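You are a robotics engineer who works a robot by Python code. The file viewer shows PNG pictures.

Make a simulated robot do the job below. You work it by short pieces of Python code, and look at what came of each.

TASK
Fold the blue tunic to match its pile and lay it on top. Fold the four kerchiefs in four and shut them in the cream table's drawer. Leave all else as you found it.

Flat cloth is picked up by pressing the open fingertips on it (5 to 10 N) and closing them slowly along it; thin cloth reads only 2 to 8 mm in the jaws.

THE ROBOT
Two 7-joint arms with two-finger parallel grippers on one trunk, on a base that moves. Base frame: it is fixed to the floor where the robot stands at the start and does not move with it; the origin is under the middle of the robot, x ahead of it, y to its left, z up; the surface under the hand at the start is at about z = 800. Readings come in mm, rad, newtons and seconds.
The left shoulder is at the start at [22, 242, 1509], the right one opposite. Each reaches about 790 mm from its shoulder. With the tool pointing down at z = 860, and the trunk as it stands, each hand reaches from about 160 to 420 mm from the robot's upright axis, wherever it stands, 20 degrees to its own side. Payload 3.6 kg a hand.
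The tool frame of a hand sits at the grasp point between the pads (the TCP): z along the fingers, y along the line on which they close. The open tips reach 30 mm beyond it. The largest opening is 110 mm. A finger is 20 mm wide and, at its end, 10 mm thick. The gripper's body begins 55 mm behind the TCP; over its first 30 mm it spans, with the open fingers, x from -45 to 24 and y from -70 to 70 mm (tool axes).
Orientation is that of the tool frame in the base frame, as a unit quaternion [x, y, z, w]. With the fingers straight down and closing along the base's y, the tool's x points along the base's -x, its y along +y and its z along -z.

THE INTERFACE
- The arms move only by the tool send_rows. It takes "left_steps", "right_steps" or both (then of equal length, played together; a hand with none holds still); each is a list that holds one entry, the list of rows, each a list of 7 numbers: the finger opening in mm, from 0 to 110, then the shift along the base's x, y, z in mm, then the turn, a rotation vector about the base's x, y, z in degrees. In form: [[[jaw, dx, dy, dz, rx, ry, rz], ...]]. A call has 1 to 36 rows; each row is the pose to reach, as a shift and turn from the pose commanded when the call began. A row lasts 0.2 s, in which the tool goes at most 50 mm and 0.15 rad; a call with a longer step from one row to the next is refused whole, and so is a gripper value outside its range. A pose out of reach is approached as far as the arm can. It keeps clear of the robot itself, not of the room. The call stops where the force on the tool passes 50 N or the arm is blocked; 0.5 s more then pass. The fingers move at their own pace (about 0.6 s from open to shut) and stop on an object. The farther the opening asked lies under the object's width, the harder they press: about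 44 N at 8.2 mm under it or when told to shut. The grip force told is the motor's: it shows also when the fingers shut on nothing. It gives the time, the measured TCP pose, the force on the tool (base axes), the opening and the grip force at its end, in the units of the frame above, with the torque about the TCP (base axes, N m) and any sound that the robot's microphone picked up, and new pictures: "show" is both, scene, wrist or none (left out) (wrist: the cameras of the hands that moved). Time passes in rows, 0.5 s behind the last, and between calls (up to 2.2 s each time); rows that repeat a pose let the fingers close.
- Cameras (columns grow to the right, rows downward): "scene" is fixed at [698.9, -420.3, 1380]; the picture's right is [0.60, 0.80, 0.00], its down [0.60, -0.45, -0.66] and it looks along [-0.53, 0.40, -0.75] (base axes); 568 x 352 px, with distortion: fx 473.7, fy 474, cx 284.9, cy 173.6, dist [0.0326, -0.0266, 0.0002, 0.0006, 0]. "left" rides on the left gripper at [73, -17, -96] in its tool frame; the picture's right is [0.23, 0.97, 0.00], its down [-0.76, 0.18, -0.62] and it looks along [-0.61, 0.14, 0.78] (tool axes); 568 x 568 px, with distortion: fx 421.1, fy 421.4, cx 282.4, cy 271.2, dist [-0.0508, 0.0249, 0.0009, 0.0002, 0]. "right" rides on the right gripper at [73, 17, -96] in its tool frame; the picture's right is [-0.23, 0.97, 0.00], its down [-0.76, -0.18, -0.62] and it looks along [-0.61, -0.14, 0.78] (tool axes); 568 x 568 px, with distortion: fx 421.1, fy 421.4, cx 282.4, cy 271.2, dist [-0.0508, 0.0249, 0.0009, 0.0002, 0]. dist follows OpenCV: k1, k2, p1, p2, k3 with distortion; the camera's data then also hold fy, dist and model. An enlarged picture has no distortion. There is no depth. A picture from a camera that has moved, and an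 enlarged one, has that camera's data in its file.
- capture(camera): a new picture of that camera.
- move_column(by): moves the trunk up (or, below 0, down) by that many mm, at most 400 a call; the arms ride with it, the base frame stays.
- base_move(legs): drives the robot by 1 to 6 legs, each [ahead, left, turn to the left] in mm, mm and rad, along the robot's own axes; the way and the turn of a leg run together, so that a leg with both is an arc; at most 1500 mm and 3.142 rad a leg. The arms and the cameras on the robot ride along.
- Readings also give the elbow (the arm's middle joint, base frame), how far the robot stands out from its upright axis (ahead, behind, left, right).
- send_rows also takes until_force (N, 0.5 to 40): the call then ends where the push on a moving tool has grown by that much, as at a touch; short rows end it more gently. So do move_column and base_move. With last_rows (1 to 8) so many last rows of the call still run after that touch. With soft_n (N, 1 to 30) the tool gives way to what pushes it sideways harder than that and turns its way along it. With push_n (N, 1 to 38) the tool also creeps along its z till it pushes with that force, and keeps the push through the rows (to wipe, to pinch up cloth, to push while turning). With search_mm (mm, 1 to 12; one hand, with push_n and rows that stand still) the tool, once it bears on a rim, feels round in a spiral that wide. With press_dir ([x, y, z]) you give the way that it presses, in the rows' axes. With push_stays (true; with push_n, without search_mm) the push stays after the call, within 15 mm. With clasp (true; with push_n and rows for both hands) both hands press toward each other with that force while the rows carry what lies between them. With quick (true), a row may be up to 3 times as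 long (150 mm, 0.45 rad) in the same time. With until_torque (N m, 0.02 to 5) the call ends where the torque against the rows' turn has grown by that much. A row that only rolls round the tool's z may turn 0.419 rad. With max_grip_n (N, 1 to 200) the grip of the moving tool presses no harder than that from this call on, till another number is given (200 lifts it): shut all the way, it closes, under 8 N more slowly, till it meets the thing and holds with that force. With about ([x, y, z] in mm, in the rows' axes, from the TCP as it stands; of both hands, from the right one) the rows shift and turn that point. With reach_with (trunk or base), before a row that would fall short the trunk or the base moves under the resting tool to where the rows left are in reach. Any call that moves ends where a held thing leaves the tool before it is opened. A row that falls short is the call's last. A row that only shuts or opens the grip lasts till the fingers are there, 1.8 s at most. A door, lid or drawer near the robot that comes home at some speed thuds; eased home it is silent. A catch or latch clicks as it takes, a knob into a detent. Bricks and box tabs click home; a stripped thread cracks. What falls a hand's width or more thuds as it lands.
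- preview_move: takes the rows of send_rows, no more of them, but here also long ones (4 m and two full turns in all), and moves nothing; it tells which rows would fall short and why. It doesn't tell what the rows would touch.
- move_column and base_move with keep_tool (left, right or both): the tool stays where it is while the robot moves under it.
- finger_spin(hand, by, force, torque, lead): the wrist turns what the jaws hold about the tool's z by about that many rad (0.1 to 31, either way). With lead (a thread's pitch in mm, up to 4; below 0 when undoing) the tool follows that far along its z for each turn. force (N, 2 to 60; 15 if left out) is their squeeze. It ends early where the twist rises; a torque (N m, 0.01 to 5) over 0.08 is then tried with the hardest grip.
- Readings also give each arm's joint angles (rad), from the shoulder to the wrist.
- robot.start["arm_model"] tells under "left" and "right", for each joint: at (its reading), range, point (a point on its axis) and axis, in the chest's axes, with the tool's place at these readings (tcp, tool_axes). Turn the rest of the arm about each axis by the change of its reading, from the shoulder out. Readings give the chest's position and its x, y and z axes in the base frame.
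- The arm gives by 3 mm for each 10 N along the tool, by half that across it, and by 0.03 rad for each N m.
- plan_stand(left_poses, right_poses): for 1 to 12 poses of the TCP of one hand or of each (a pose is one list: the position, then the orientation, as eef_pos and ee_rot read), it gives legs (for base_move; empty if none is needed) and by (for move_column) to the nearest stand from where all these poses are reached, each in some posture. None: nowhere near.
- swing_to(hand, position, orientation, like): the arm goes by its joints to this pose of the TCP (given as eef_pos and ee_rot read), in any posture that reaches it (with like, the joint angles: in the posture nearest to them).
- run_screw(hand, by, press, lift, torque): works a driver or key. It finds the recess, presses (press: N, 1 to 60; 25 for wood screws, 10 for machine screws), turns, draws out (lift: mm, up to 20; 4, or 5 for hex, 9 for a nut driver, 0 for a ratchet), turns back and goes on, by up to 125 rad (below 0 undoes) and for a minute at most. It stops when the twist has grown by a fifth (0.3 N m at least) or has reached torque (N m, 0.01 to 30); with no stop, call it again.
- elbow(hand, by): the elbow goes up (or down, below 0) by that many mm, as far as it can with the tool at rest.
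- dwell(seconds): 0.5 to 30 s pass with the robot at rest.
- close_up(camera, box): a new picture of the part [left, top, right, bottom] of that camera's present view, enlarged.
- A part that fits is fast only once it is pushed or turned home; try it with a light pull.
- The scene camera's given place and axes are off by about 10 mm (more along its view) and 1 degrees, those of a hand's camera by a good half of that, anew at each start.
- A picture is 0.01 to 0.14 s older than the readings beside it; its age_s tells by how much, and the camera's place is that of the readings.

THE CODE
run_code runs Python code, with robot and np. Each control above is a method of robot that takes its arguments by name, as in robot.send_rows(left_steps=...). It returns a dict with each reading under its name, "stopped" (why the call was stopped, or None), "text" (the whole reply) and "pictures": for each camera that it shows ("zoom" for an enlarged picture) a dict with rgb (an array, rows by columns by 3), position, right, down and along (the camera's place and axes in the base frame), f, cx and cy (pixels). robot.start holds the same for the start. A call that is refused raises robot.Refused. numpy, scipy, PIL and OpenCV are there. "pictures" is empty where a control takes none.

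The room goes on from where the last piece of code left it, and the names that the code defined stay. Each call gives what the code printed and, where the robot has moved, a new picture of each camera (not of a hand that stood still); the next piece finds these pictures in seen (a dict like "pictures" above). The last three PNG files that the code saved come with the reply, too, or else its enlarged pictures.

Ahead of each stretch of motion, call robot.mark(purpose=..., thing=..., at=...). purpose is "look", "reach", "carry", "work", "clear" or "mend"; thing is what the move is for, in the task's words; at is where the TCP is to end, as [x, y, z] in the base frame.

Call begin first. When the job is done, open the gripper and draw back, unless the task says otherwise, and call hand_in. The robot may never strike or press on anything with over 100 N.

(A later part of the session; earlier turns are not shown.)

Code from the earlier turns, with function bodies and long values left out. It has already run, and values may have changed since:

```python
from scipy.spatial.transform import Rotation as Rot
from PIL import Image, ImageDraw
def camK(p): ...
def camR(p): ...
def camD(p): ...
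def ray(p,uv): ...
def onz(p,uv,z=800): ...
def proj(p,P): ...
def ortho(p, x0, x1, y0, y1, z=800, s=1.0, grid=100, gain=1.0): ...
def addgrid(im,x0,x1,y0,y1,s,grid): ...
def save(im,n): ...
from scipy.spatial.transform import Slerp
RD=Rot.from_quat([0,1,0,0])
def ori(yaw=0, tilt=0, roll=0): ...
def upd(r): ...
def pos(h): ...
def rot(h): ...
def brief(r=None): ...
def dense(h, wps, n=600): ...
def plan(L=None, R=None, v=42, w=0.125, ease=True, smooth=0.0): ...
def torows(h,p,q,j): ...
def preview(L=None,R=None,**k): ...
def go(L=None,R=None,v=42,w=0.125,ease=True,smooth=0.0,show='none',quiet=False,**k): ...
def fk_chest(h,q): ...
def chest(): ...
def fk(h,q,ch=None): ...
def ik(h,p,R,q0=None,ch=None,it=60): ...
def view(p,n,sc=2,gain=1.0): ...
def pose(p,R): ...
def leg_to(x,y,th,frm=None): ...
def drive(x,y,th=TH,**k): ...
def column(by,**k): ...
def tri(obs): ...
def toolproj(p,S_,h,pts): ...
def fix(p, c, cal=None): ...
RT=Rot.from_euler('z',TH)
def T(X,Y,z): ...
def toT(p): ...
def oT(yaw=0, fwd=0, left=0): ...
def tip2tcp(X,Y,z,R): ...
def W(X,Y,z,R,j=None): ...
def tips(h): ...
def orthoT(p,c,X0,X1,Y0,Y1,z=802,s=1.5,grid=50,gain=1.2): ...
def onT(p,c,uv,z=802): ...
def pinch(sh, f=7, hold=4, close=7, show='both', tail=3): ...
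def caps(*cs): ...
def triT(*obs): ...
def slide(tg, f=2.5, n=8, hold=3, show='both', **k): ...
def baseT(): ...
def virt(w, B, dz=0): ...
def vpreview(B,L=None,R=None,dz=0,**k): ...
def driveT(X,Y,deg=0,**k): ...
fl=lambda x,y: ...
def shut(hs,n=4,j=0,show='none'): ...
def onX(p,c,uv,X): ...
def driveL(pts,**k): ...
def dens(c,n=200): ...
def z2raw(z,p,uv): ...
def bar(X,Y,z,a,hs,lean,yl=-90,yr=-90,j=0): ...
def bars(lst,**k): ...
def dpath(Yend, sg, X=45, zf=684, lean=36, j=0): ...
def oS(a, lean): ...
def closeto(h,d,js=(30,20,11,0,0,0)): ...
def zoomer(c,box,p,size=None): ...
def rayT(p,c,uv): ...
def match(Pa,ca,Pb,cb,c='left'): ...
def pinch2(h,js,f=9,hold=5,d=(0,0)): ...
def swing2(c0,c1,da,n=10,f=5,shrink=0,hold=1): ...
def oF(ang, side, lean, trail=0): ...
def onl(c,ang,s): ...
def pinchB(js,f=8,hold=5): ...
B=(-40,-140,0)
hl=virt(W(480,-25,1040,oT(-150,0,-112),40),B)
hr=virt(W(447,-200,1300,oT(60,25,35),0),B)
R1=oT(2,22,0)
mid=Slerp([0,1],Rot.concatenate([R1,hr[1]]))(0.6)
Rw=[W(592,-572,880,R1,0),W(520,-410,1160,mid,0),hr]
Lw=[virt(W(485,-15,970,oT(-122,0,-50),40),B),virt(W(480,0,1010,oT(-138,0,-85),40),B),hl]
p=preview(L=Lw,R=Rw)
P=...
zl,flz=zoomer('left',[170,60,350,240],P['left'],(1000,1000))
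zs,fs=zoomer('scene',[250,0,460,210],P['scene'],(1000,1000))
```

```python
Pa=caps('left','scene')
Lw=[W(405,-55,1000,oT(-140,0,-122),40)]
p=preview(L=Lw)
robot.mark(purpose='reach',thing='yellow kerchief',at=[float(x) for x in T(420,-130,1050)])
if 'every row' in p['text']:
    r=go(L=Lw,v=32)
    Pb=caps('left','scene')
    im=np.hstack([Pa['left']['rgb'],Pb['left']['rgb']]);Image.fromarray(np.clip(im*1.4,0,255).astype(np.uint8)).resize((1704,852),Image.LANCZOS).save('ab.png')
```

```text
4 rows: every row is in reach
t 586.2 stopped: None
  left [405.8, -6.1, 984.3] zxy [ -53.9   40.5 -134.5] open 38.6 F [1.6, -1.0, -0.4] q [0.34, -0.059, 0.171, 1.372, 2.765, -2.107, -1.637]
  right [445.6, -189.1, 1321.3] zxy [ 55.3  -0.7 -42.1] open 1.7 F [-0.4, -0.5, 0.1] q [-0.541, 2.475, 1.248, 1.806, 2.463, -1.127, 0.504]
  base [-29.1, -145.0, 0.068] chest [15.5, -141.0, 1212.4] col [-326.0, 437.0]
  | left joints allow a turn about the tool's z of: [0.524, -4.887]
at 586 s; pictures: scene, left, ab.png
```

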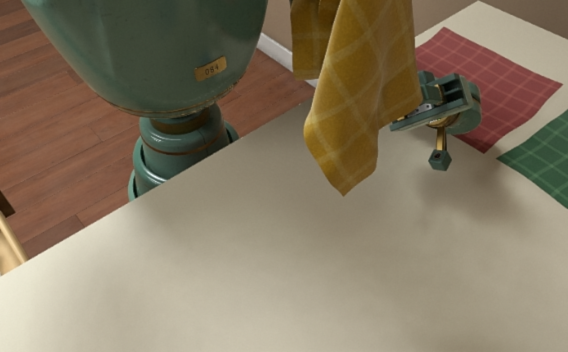

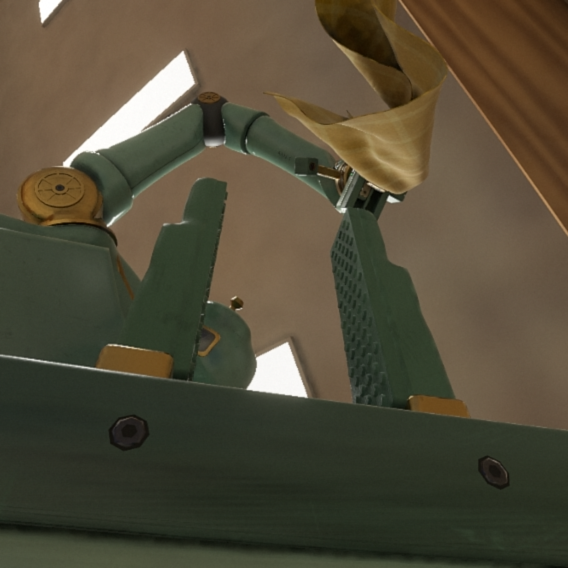

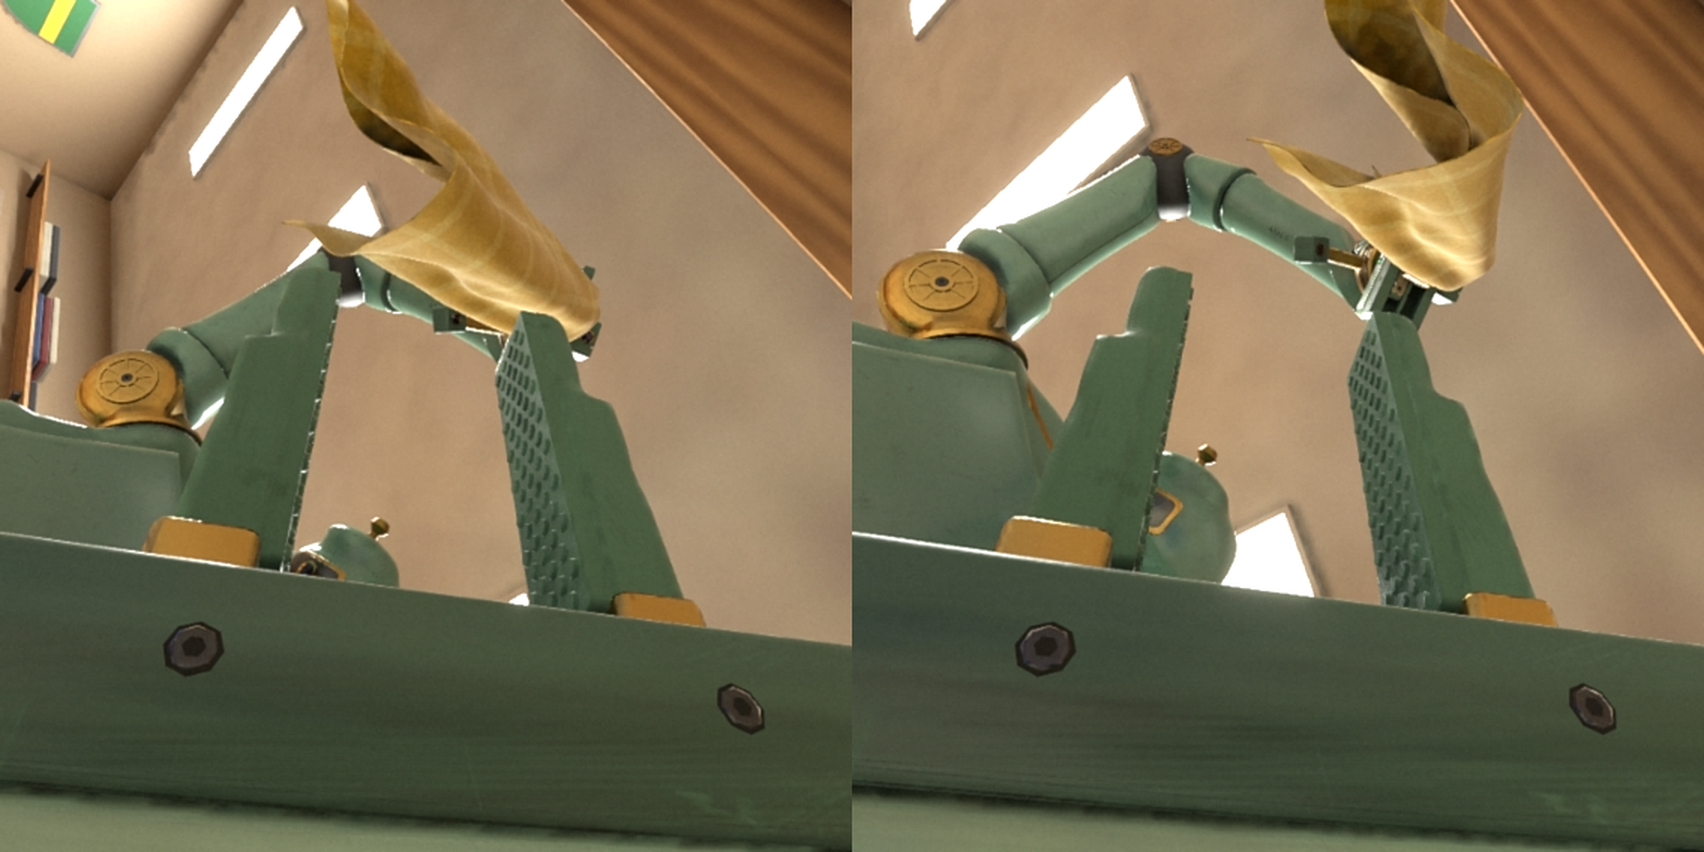

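```python
print('corner',triT((Pa['left'],'left',(188,147)),(Pb['left'],'left',(263,93))))
zl,flz=zoomer('left',[250,10,460,220],Pb['left'],(1000,1000))
Image.fromarray(np.clip(zl['rgb']*1.5,0,255).astype(np.uint8)).resize((1000,1000),Image.LANCZOS).save('zl.png')
Pc=caps('left','scene')
a=Pa['left']['rgb'][60:240,170:350];Image.fromarray(np.clip(a*1.5,0,255).astype(np.uint8)).resize((900,900),Image.LANCZOS).save('za.png')
view(Pc['scene'],'s.png',2,1.2)
```

```text
corner (array([ 391.3, -213.3, 1098.4]), [2.0, 2.3])
at 586 s; pictures: zl.png, za.png, s.png
```

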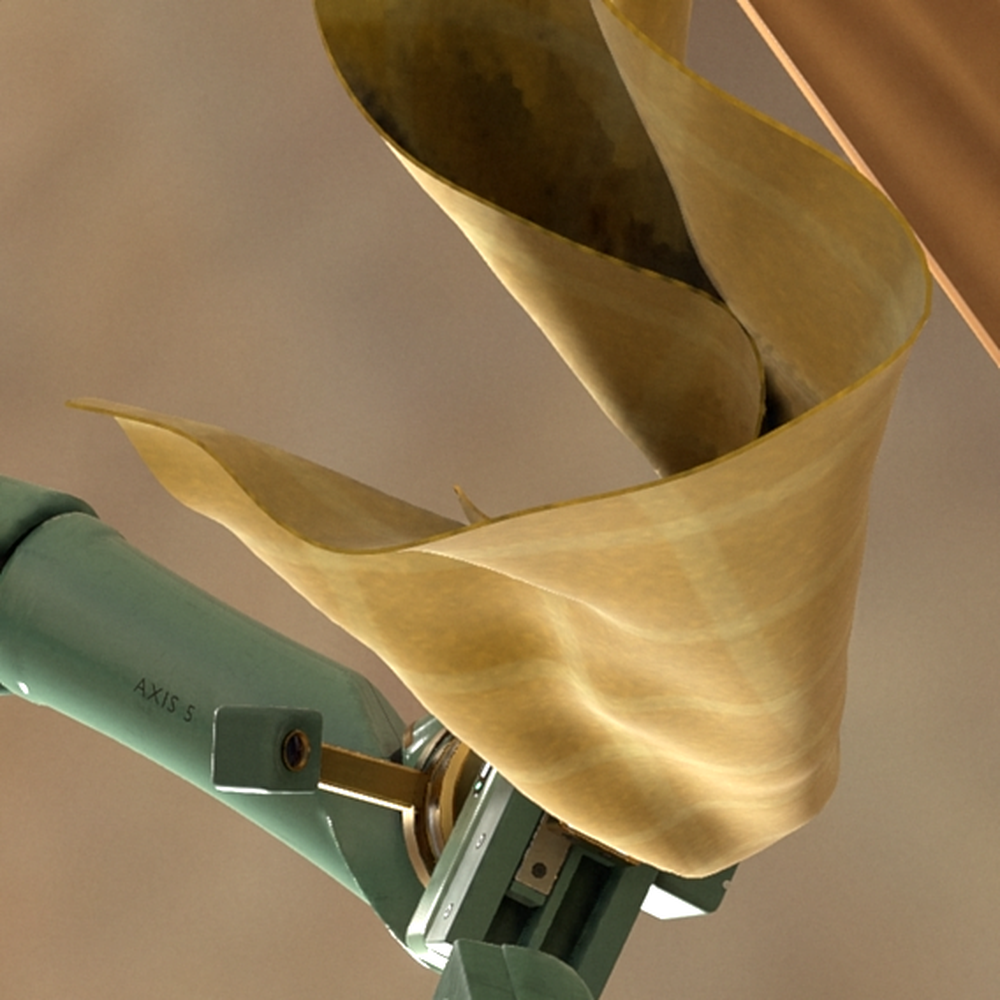

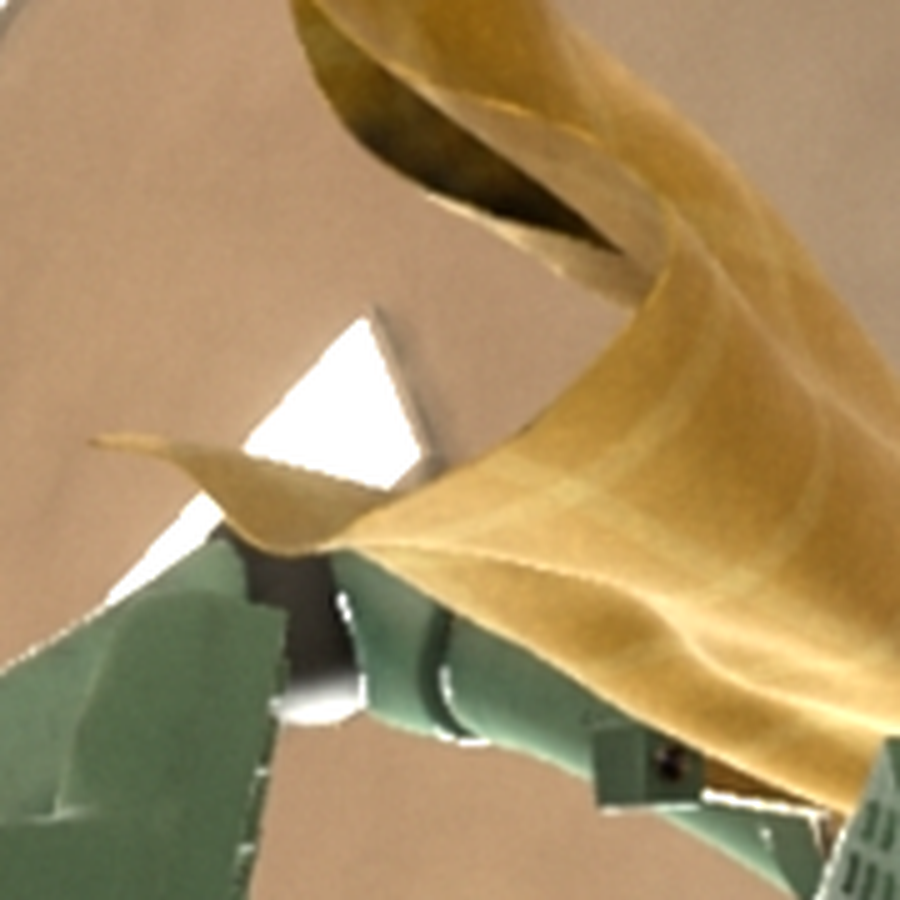

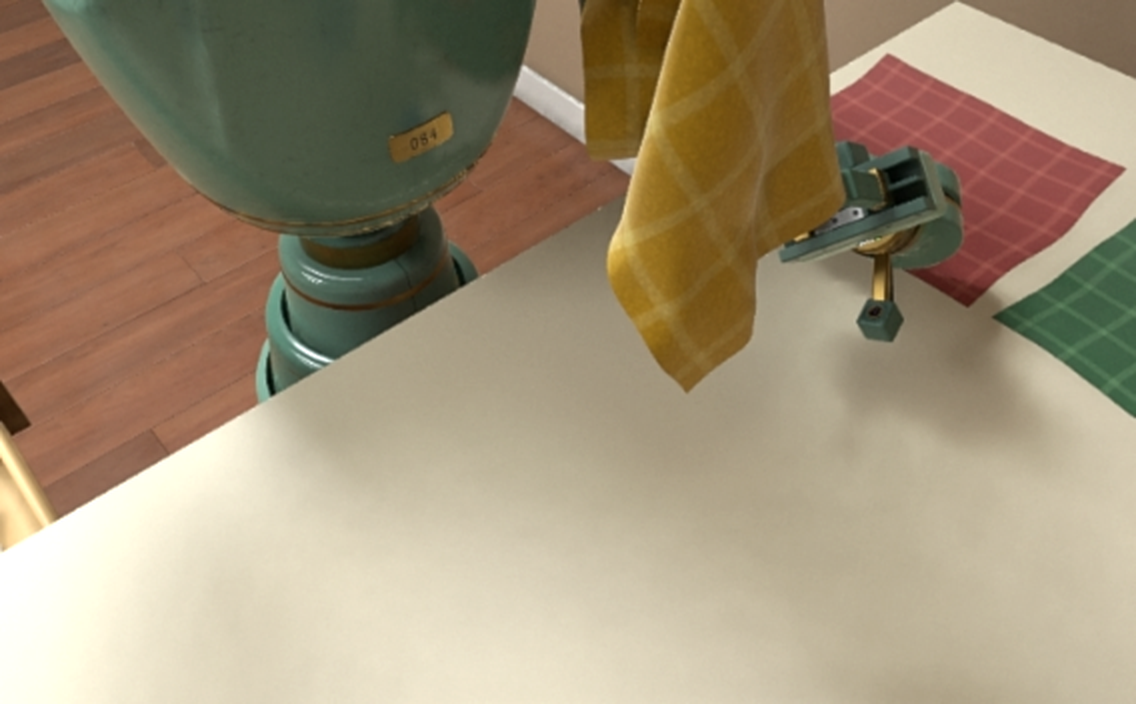

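```python
ca=[(90,440),(165,450),(215,510),(260,548),(300,553),(345,538),(440,480),(530,425),(630,325),(665,250),(650,180),(570,130),(450,90)]
ca=dens(np.array([(170+x/5-.4,60+y/5-.4) for x,y in ca],float),200)
cb=[(68,402),(115,416),(180,432),(225,465),(265,515),(320,548),(380,551),(480,523),(580,497),(680,472),(780,428),(870,375),(920,325),(928,270),(880,195),(780,125)]
for b in cb:
    res=[triT((Pa['left'],'left',a),(Pb['left'],'left',flz(*b))) for a in ca];e=np.array([sum(x[1]) for x in res])
    loc=[i for i in range(len(e)) if e[i]<=e[max(0,i-1)] and e[i]<=e[min(len(e)-1,i+1)] and e[i]<8]
    print(b,[(i,res[i][0].round().tolist(),round(e[i],1)) for i in loc])
for uv in [(295,80),(316,79),(291,10)]:
    o,d=rayT(Pc['scene'],'scene',uv);print(uv,[ (o+d*((z-o[2])/d[2])).round(0).tolist() for z in (1160,1130,1100,1085)])
```

```text
(68, 402) [(1, [391.0, -214.0, 1099.0], np.float64(2.8)), (9, [387.0, -228.0, 1113.0], np.float64(1.7)), (16, [383.0, -241.0, 1126.0], np.float64(0.2)), (87, [323.0, -473.0, 1344.0], np.float64(0.2))]
(115, 416) [(0, [400.0, -195.0, 1089.0], np.float64(4.3)), (8, [397.0, -208.0, 1101.0], np.float64(3.2)), (17, [392.0, -221.0, 1115.0], np.float64(0.2)), (85, [349.0, -399.0, 1289.0], np.float64(0.0))]
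(180, 432) [(6, [408.0, -183.0, 1086.0], np.float64(4.7)), (19, [403.0, -198.0, 1104.0], np.float64(0.2)), (83, [375.0, -328.0, 1236.0], np.float64(0.2))]
(225, 465) [(25, [407.0, -186.0, 1101.0], np.float64(0.1)), (74, [390.0, -267.0, 1189.0], np.float64(0.0))]
(265, 515) [(36, [408.0, -179.0, 1107.0], np.float64(0.2)), (59, [401.0, -212.0, 1145.0], np.float64(0.1))]
(320, 548) [(48, [412.0, -173.0, 1113.0], np.float64(0.8)), (49, [412.0, -175.0, 1114.0], np.float64(0.8))]
(380, 551) [(44, [422.0, -153.0, 1096.0], np.float64(0.0)), (45, [422.0, -154.0, 1097.0], np.float64(0.0)), (50, [421.0, -159.0, 1104.0], np.float64(0.0))]
(480, 523) [(29, [437.0, -125.0, 1067.0], np.float64(0.4)), (30, [436.0, -125.0, 1068.0], np.float64(0.4)), (67, [434.0, -155.0, 1106.0], np.float64(0.2))]
(580, 497) [(7, [448.0, -103.0, 1042.0], np.float64(5.6)), (20, [447.0, -108.0, 1051.0], np.float64(0.0)), (81, [446.0, -147.0, 1103.0], np.float64(0.0))]
(680, 472) [(0, [455.0, -89.0, 1030.0], np.float64(1.1)), (2, [455.0, -90.0, 1031.0], np.float64(1.3)), (10, [455.0, -93.0, 1037.0], np.float64(2.4)), (94, [458.0, -139.0, 1100.0], np.float64(0.2))]
(780, 428) [(110, [469.0, -134.0, 1098.0], np.float64(0.4)), (111, [469.0, -135.0, 1098.0], np.float64(0.4))]
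(870, 375) [(127, [480.0, -133.0, 1097.0], np.float64(0.2))]
(920, 325) [(138, [487.0, -132.0, 1094.0], np.float64(0.4))]
(928, 270) [(149, [490.0, -137.0, 1093.0], np.float64(0.2))]
(880, 195) [(165, [490.0, -147.0, 1089.0], np.float64(0.2))]
(780, 125) [(186, [485.0, -158.0, 1082.0], np.float64(0.2)), (187, [485.0, -157.0, 1081.0], np.float64(0.2))]
(295, 80) [[452.0, -259.0, 1160.0], [422.0, -233.0, 1130.0], [393.0, -207.0, 1100.0], [378.0, -193.0, 1085.0]]
(316, 79) [[462.0, -246.0, 1160.0], [434.0, -218.0, 1130.0], [405.0, -190.0, 1100.0], [391.0, -176.0, 1085.0]]
(291, 10) [[370.0, -192.0, 1160.0], [330.0, -157.0, 1130.0], [289.0, -121.0, 1100.0], [269.0, -104.0, 1085.0]]
at 586 s; pictures: none, as the robot has not moved
```

```python
def oH(az,el,roll=0): return RT*Rot.from_euler('z',az-270,degrees=True)*Rot.from_euler('x',-(90+el),degrees=True)*Rot.from_euler('z',-90+roll,degrees=True)*RD
Rw=[W(447,-200,1299,oT(5,20,28),0),W(447,-200,1299,oT(-50,20,28),0)]
Lw=[W(392,-45,1040,oH(288,22,-25),44),W(385,-45,1085,oH(303,12),44)]
p=preview(L=Lw,R=Rw)
```

```text
17 rows: every row is in reach
at 586 s; pictures: scene
```

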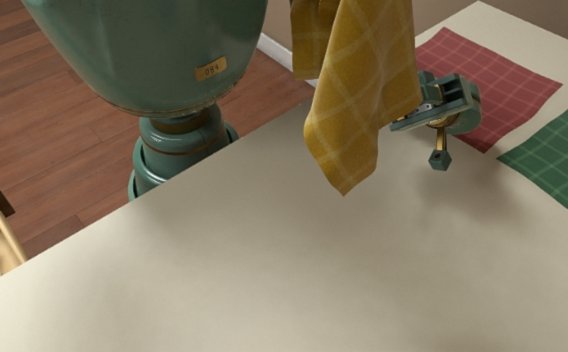

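```python
robot.mark(purpose='reach',thing='yellow kerchief',at=[float(x) for x in T(430,-120,1105)])
r=go(L=Lw,R=Rw,smooth=1.0)
Pa=caps('left','scene');view(Pa['scene'],'s.png',2,1.2)
Image.fromarray(np.clip(Pa['left']['rgb']*1.3,0,255).astype(np.uint8)).resize((1136,1136),Image.LANCZOS).save('l.png')
```

```text
t 590.0 stopped: None
  left [370.0, 1.4, 1079.3] zxy [ -53.6   -0.2 -102.2] open 44.4 F [1.3, -0.7, 0.3] q [0.016, -0.044, 0.152, 2.299, 1.864, -1.328, -0.614]
  right [447.9, -186.8, 1323.7] zxy [-55.   32.7  11.1] open 1.7 F [-0.2, -0.1, 0.1] q [-0.593, 2.552, 1.318, 1.681, 2.573, -1.361, 2.426]
  base [-29.1, -145.0, 0.068] chest [15.0, -140.8, 1213.2] col [-326.0, 437.0]
  | left joints allow a turn about the tool's z of: [0.349, -4.887]
  | right joints allow a turn about the tool's z of: [0.524, -5.76]
at 590 s; pictures: scene, right, left, s.png, l.png
```

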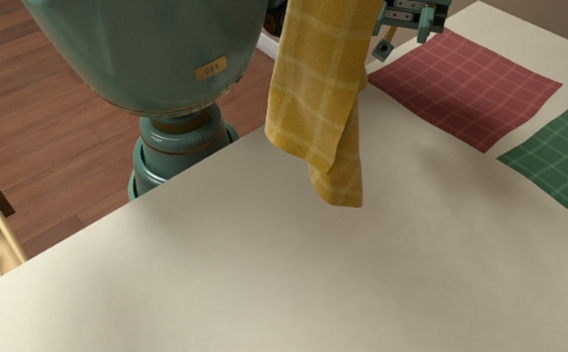

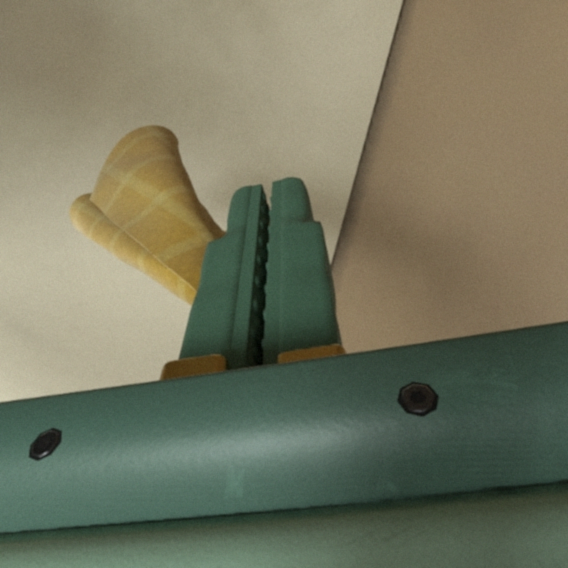

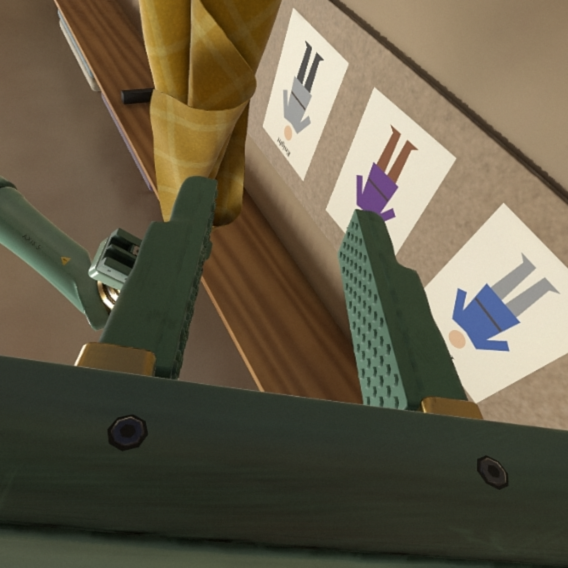

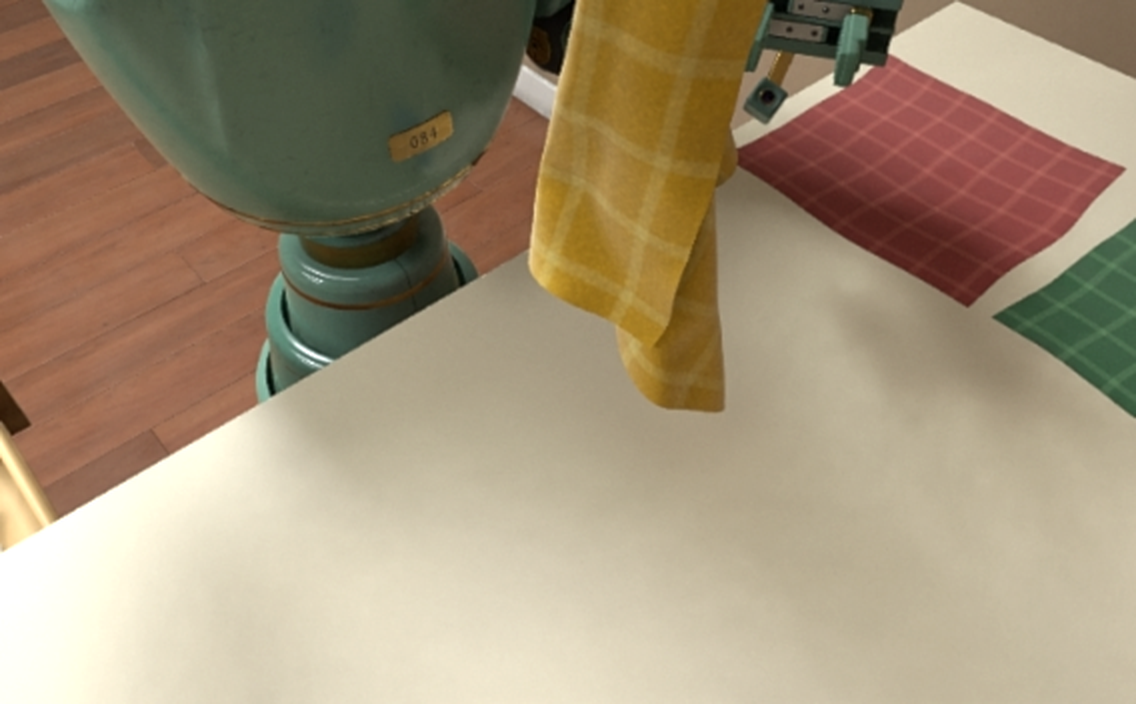

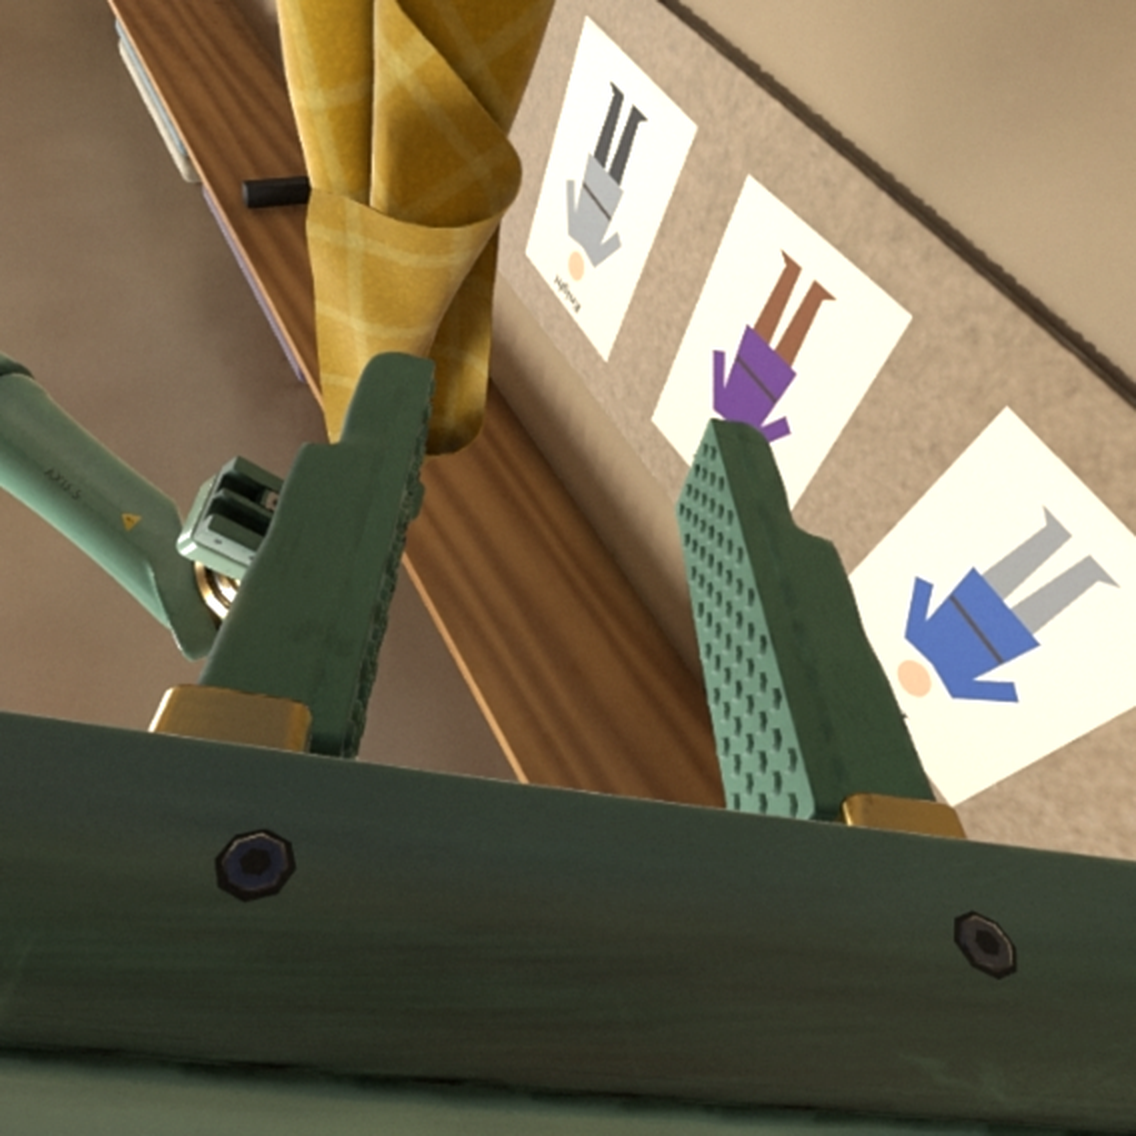

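```python
Pa=caps('left','scene','right')
zl,flz=zoomer('left',[90,0,330,240],Pa['left'],(1000,1000))
Image.fromarray(np.clip(zl['rgb']*1.4,0,255).astype(np.uint8)).resize((1000,1000),Image.LANCZOS).save('zl.png')
zs,fs=zoomer('scene',[210,0,450,240],Pa['scene'],(1000,1000))
Image.fromarray(np.clip(zs['rgb']*1.3,0,255).astype(np.uint8)).resize((1000,1000),Image.LANCZOS).save('zs.png')
for uv in [(155,95),(220,112),(260,85),(192,0)]:
    o,d=rayT(Pa['left'],'left',uv);print(uv,[ (o+d*t).round(0).tolist() for t in (200,250,300,350)])
for uv in [(328,173),(266,135),(362,205),(368,80),(358,92)]:
    o,d=rayT(Pa['scene'],'scene',uv);print(uv,[ (o+d*((z-o[2])/d[2])).round(0).tolist() for z in (1120,1080,1040,1000)])
```

```text
(155, 95) [[373.0, -130.0, 1089.0], [388.0, -171.0, 1114.0], [402.0, -212.0, 1139.0], [417.0, -252.0, 1165.0]]
(220, 112) [[398.0, -117.0, 1092.0], [419.0, -155.0, 1118.0], [439.0, -192.0, 1143.0], [460.0, -229.0, 1169.0]]
(260, 85) [[415.0, -115.0, 1079.0], [439.0, -152.0, 1102.0], [464.0, -189.0, 1124.0], [489.0, -226.0, 1147.0]]
(192, 0) [[391.0, -140.0, 1055.0], [411.0, -183.0, 1072.0], [430.0, -226.0, 1088.0], [449.0, -269.0, 1105.0]]
(328, 173) [[516.0, -282.0, 1120.0], [492.0, -255.0, 1080.0], [468.0, -228.0, 1040.0], [443.0, -202.0, 1000.0]]
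(266, 135) [[452.0, -291.0, 1120.0], [418.0, -266.0, 1080.0], [385.0, -240.0, 1040.0], [351.0, -215.0, 1000.0]]
(362, 205) [[554.0, -285.0, 1120.0], [536.0, -259.0, 1080.0], [517.0, -232.0, 1040.0], [499.0, -206.0, 1000.0]]
(368, 80) [[457.0, -174.0, 1120.0], [424.0, -131.0, 1080.0], [392.0, -88.0, 1040.0], [359.0, -46.0, 1000.0]]
(358, 92) [[463.0, -193.0, 1120.0], [431.0, -154.0, 1080.0], [399.0, -114.0, 1040.0], [367.0, -74.0, 1000.0]]
at 593 s; pictures: zl.png, zs.png
```

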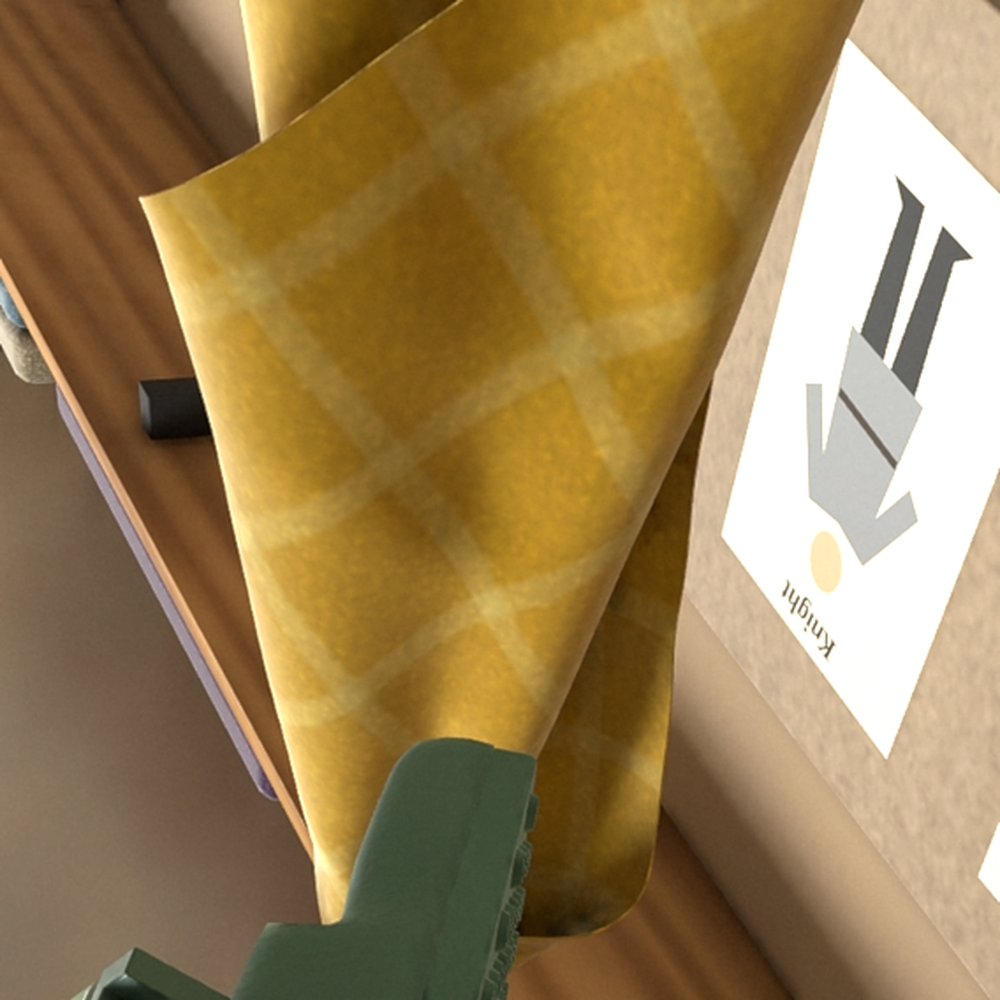

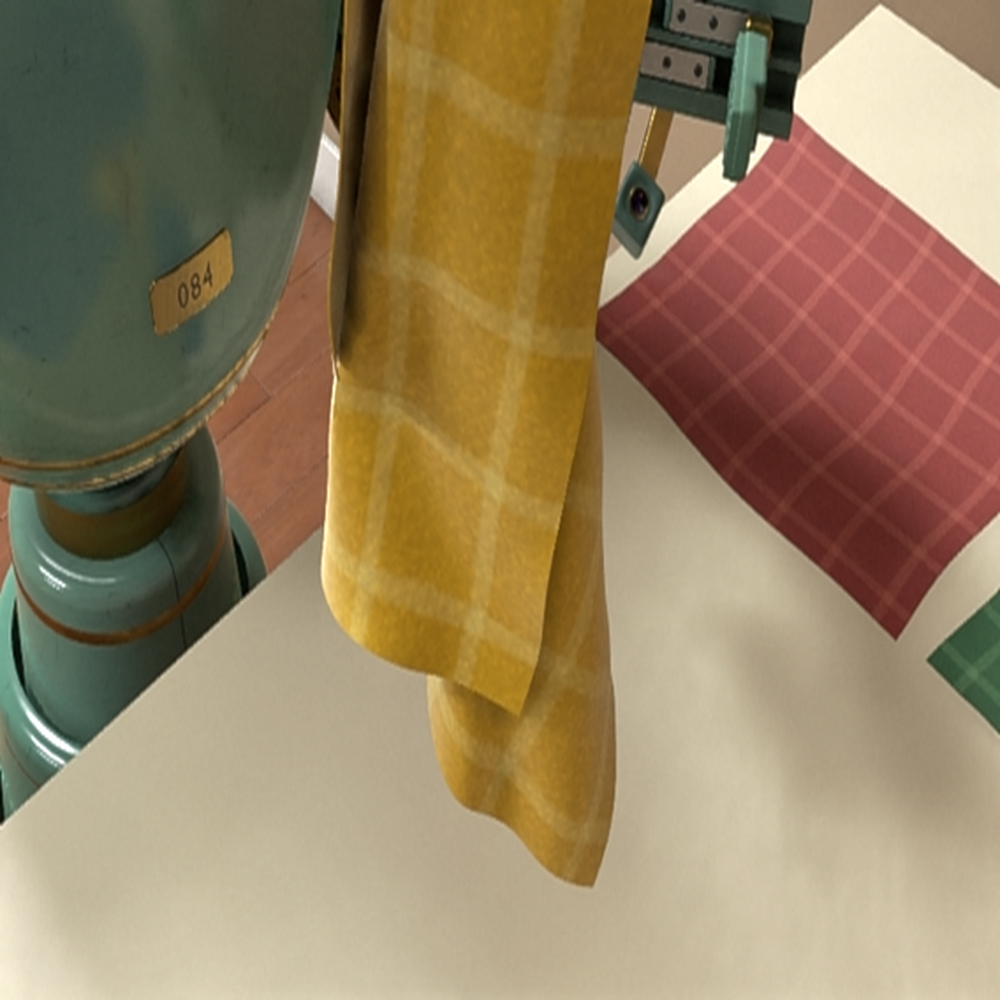

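```python
R0=rot('right')
for da,xyz in [(60,(447,-200,1299)),(80,(420,-200,1290)),(100,(400,-200,1280)),(100,(380,-220,1260)),(120,(380,-220,1260))]:
    Rw=[W(*xyz,Rot.from_euler('z',da,degrees=True)*R0,0)]
    print(da,xyz,end=' ');preview(R=Rw)
Pa=caps('left','scene','right')
Image.fromarray(np.clip(Pa['right']['rgb']*1.2,0,255).astype(np.uint8)).resize((1136,1136),Image.LANCZOS).save('r.png')
for h in('left','right'): print([ (j['range']) for j in robot.start['arm_model'][h]['joints']] if 'joints' in robot.start['arm_model'][h] else robot.start['arm_model'][h].keys())
```

```text
60 (447, -200, 1299) 10 rows: right hand would fall short: row 5, 6, 7, 8, 9, 10 (row 5: joint 2 at its end (1 is at the shoulder); short by 1.0 mm and 0.087 rad; another posture of the arm reaches the last pose; with reach_with the robot looks for a place from which the rows are in reach)
80 (420, -200, 1290) 13 rows: right hand would fall short: row 6, 7, 8, 9, 10, 11, 12, 13 (row 6: joint 2, 5 at its end (1 is at the shoulder); short by 2.0 mm and 0.052 rad; another posture of the arm reaches the last pose; with reach_with the robot looks for a place from which the rows are in reach)
100 (400, -200, 1280) 15 rows: right hand would fall short: row 7, 8, 9, 10, 11, 12, 13, 14, 15 (row 7: joint 2, 5 at its end (1 is at the shoulder); short by 2.0 mm and 0.14 rad; another posture of the arm reaches the last pose; with reach_with the robot looks for a place from which the rows are in reach)
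100 (380, -220, 1260) 15 rows: right hand would fall short: row 8, 9, 10, 11, 12, 13, 14, 15 (row 8: joint 2, 5 at its end (1 is at the shoulder); short by 3.0 mm and 0.122 rad; another posture of the arm reaches the last pose; with reach_with the robot looks for a place from which the rows are in reach)
120 (380, -220, 1260) 18 rows: right hand would fall short: row 8, 9, 10, 11, 12, 13, 14, 15, 16, 17, 18 (row 8: joint 2, 5 at its end (1 is at the shoulder); short by 2.0 mm and 0.157 rad; another posture of the arm reaches the last pose; with reach_with the robot looks for a place from which the rows are in reach)
dict_keys(['at', 'range', 'point', 'axis', 'slides', 'tcp', 'tool_axes'])
dict_keys(['at', 'range', 'point', 'axis', 'slides', 'tcp', 'tool_axes'])
at 595 s; pictures: scene, r.png
```

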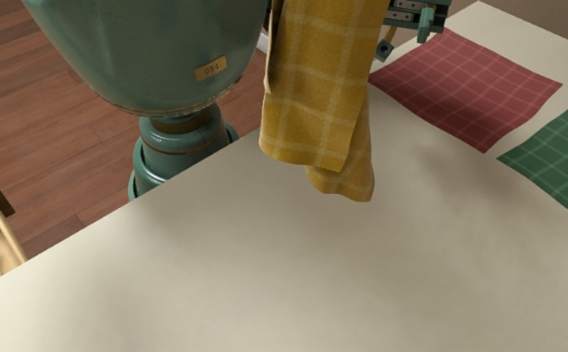

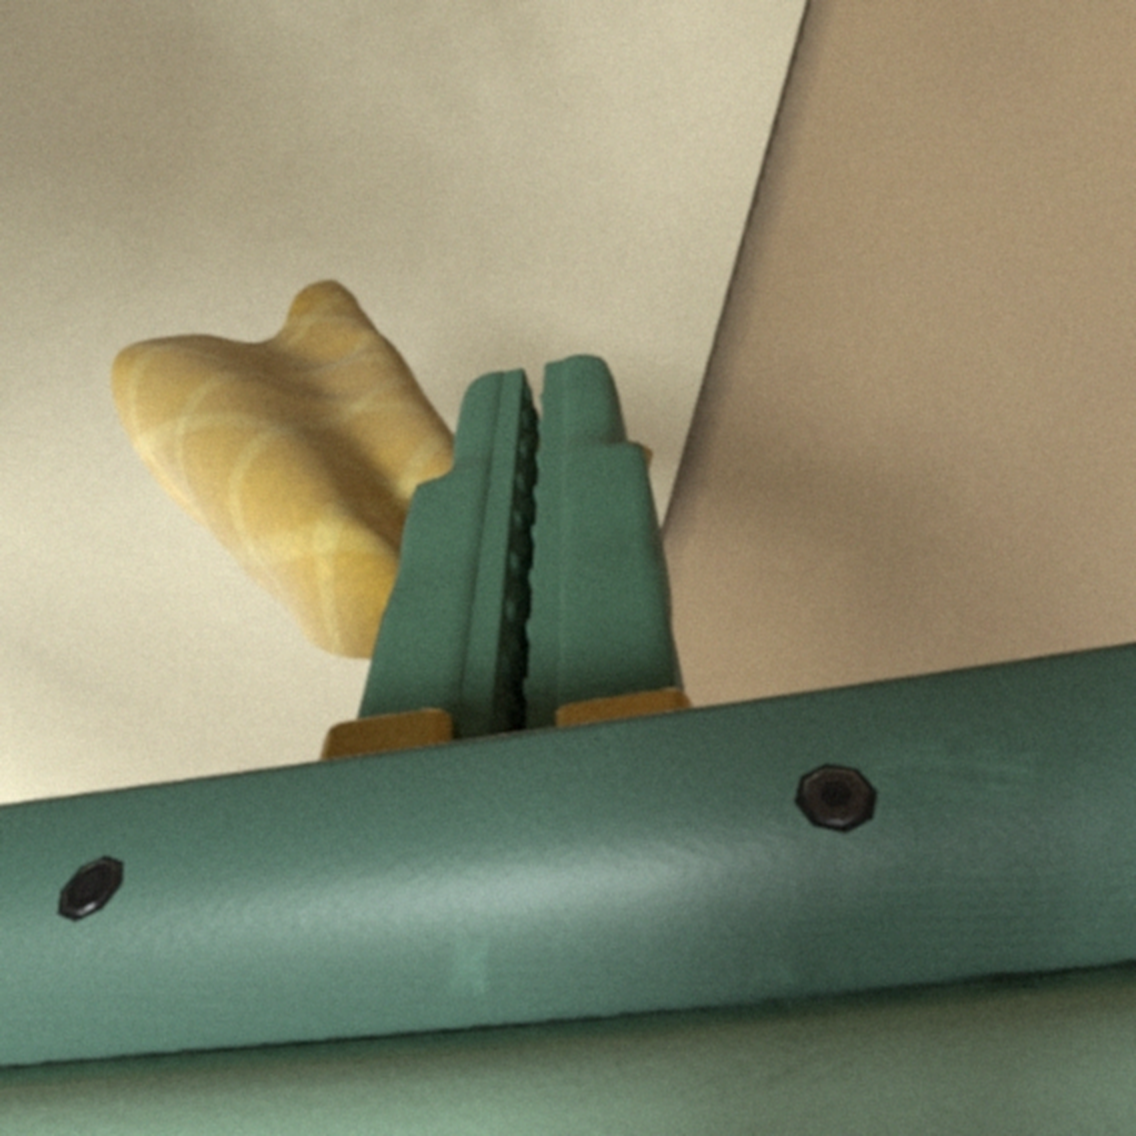

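```python
print(robot.start['arm_model']['right']['range'],robot.start['arm_model']['left']['range'])
for da,xyz in [(70,(420,-220,1205)),(90,(400,-220,1205)),(100,(380,-250,1205)),(100,(420,-280,1205)),(100,(400,-220,1100)),(100,(400,-220,1000))]:
    Rw=[W(*xyz,Rot.from_euler('z',da,degrees=True)*R0,0)]
    print(da,xyz,end=' ');preview(R=Rw)
```

```text
[[-1.15192, 2.96706], [-0.40143, 2.56563], [-2.56563, 2.56563], [0.03491, 2.51327], [-2.86234, 2.86234], [-2.86234, 2.86234], [-3.00197, 3.00197]] [[-1.15192, 2.96706], [-0.40143, 2.56563], [-2.56563, 2.56563], [0.03491, 2.51327], [-2.86234, 2.86234], [-2.86234, 2.86234], [-3.00197, 3.00197]]
70 (420, -220, 1205) 11 rows: right hand would fall short: row 9, 10, 11 (row 9: joint 1, 2, 5 at its end (1 is at the shoulder); short by 4.0 mm and 0.07 rad; another posture of the arm reaches the last pose; with reach_with the robot looks for a place from which the rows are in reach)
90 (400, -220, 1205) 14 rows: right hand would fall short: row 9, 10, 11, 12, 13, 14 (row 9: joint 1, 2, 5 at its end (1 is at the shoulder); short by 3.0 mm and 0.07 rad; another posture of the arm reaches the last pose; with reach_with the robot looks for a place from which the rows are in reach)
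100 (380, -250, 1205) 15 rows: right hand would fall short: row 9, 10, 11, 12, 13, 14, 15 (row 9: joint 1, 5 at its end (1 is at the shoulder); short by 7.0 mm and 0.14 rad; another posture of the arm reaches the last pose; with reach_with the robot looks for a place from which the rows are in reach)
100 (420, -280, 1205) 15 rows: right hand would fall short: row 8, 9, 10, 11, 12, 13, 14, 15 (row 8: joint 1, 5 at its end (1 is at the shoulder); short by 3.0 mm and 0.07 rad; another posture of the arm reaches the last pose; with reach_with the robot looks for a place from which the rows are in reach)
100 (400, -220, 1100) 15 rows: right hand would fall short: row 10, 11, 12, 13, 14, 15 (row 10: joint 1, 2, 5 at its end (1 is at the shoulder); short by 7.0 mm and 0.07 rad; another posture of the arm reaches the last pose; with reach_with the robot looks for a place from which the rows are in reach)
100 (400, -220, 1000) 15 rows: right hand would fall short: row 12, 13, 14, 15 (row 12: joint 1, 2, 5 at its end (1 is at the shoulder); short by 21.0 mm and 0.122 rad; another posture of the arm reaches the last pose; with reach_with the robot looks for a place from which the rows are in reach)
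at 595 s; pictures: scene
```

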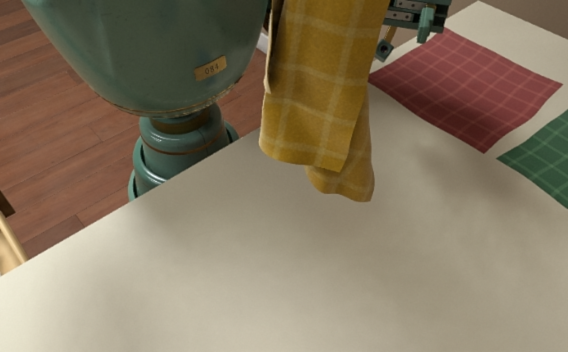

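```python
for da,dr,xyz in [(55,0,(410,-230,1240)),(55,15,(410,-230,1240)),(50,20,(410,-230,1240))]:
    Rn=Rot.from_euler('z',da,degrees=True)*R0*Rot.from_euler('z',-dr,degrees=True)
    Rw=[W(*xyz,Rn,0)];Lw=[W(465,-85,1015,oH(262,8),44)]
    print(da,xyz,end=' ');preview(L=Lw,R=Rw)
```

```text
55 (410, -230, 1240) 9 rows: right hand would fall short: row 9 (row 9: joint 1, 5 at its end (1 is at the shoulder); short by 4.0 mm and 0.052 rad; another posture of the arm reaches the last pose; with reach_with the robot looks for a place from which the rows are in reach)
55 (410, -230, 1240) 11 rows: right hand would fall short: row 11 (row 11: joint 1, 5 at its end (1 is at the shoulder); short by 3.0 mm and 0.052 rad; another posture of the arm reaches the last pose; with reach_with the robot looks for a place from which the rows are in reach)
50 (410, -230, 1240) 11 rows: every row is in reach
at 595 s; pictures: scene
```

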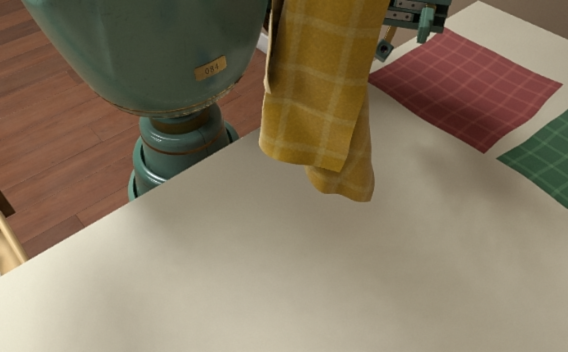

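```python
Rn=Rot.from_euler('z',50,degrees=True)*R0*Rot.from_euler('z',-20,degrees=True)
Rw=[W(410,-230,1240,Rn,0)];Lw=[W(470,-90,985,oH(262,5),44)]
p=preview(L=Lw,R=Rw)
robot.mark(purpose='reach',thing='yellow kerchief',at=[float(x) for x in T(465,-180,995)])
if 'every row' in p['text']:
    r=go(L=Lw,R=Rw,w=0.085)
```

```text
11 rows: every row is in reach
t 598.8 stopped: None
  left [476.9, -31.9, 982.0] zxy [-94.9  -0.1 -94.9] open 44.4 F [1.1, -0.8, 0.2] q [0.686, 0.175, -0.204, 1.145, 2.553, -1.958, -0.824]
  right [428.0, -221.7, 1265.5] zxy [18.8 33.9 -2.1] open 1.7 F [-0.5, 0.3, 0.6] q [-1.084, 2.452, 1.745, 1.599, 2.857, -1.827, 1.386]
  base [-29.1, -145.0, 0.068] chest [15.0, -140.7, 1213.0] col [-326.0, 437.0]
  | left joints allow a turn about the tool's z of: [2.793, -4.014]
  | right joints allow a turn about the tool's z of: [1.571, -4.363]
at 599 s; pictures: scene, right, left
```

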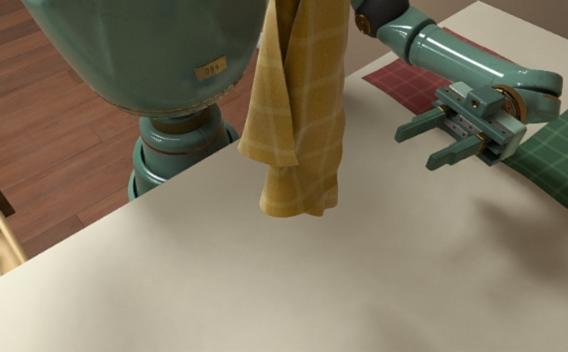

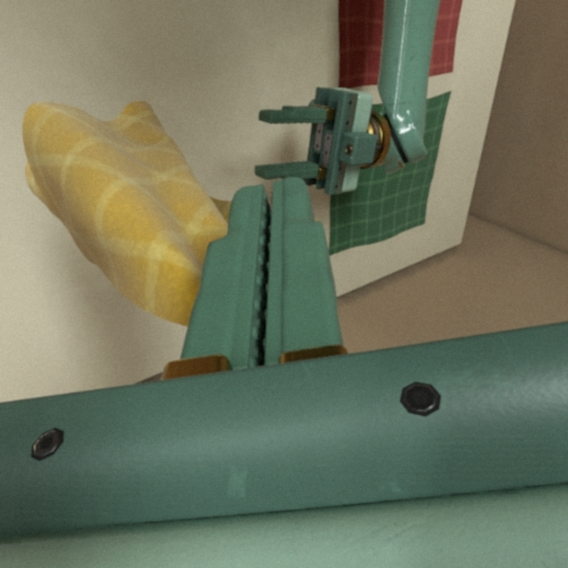

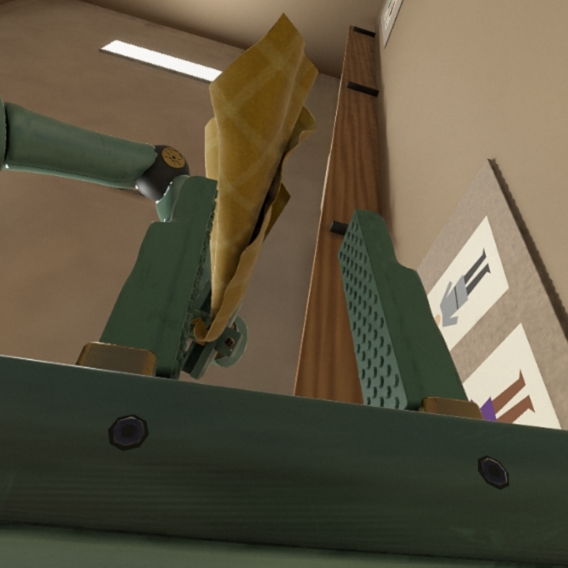

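```python
Pa=caps('left','scene','right');view(Pa['scene'],'s.png',2,1.2)
Image.fromarray(np.clip(Pa['left']['rgb']*1.3,0,255).astype(np.uint8)).resize((1136,1136),Image.LANCZOS).save('l.png')
```

```text
at 599 s; pictures: s.png, l.png
```

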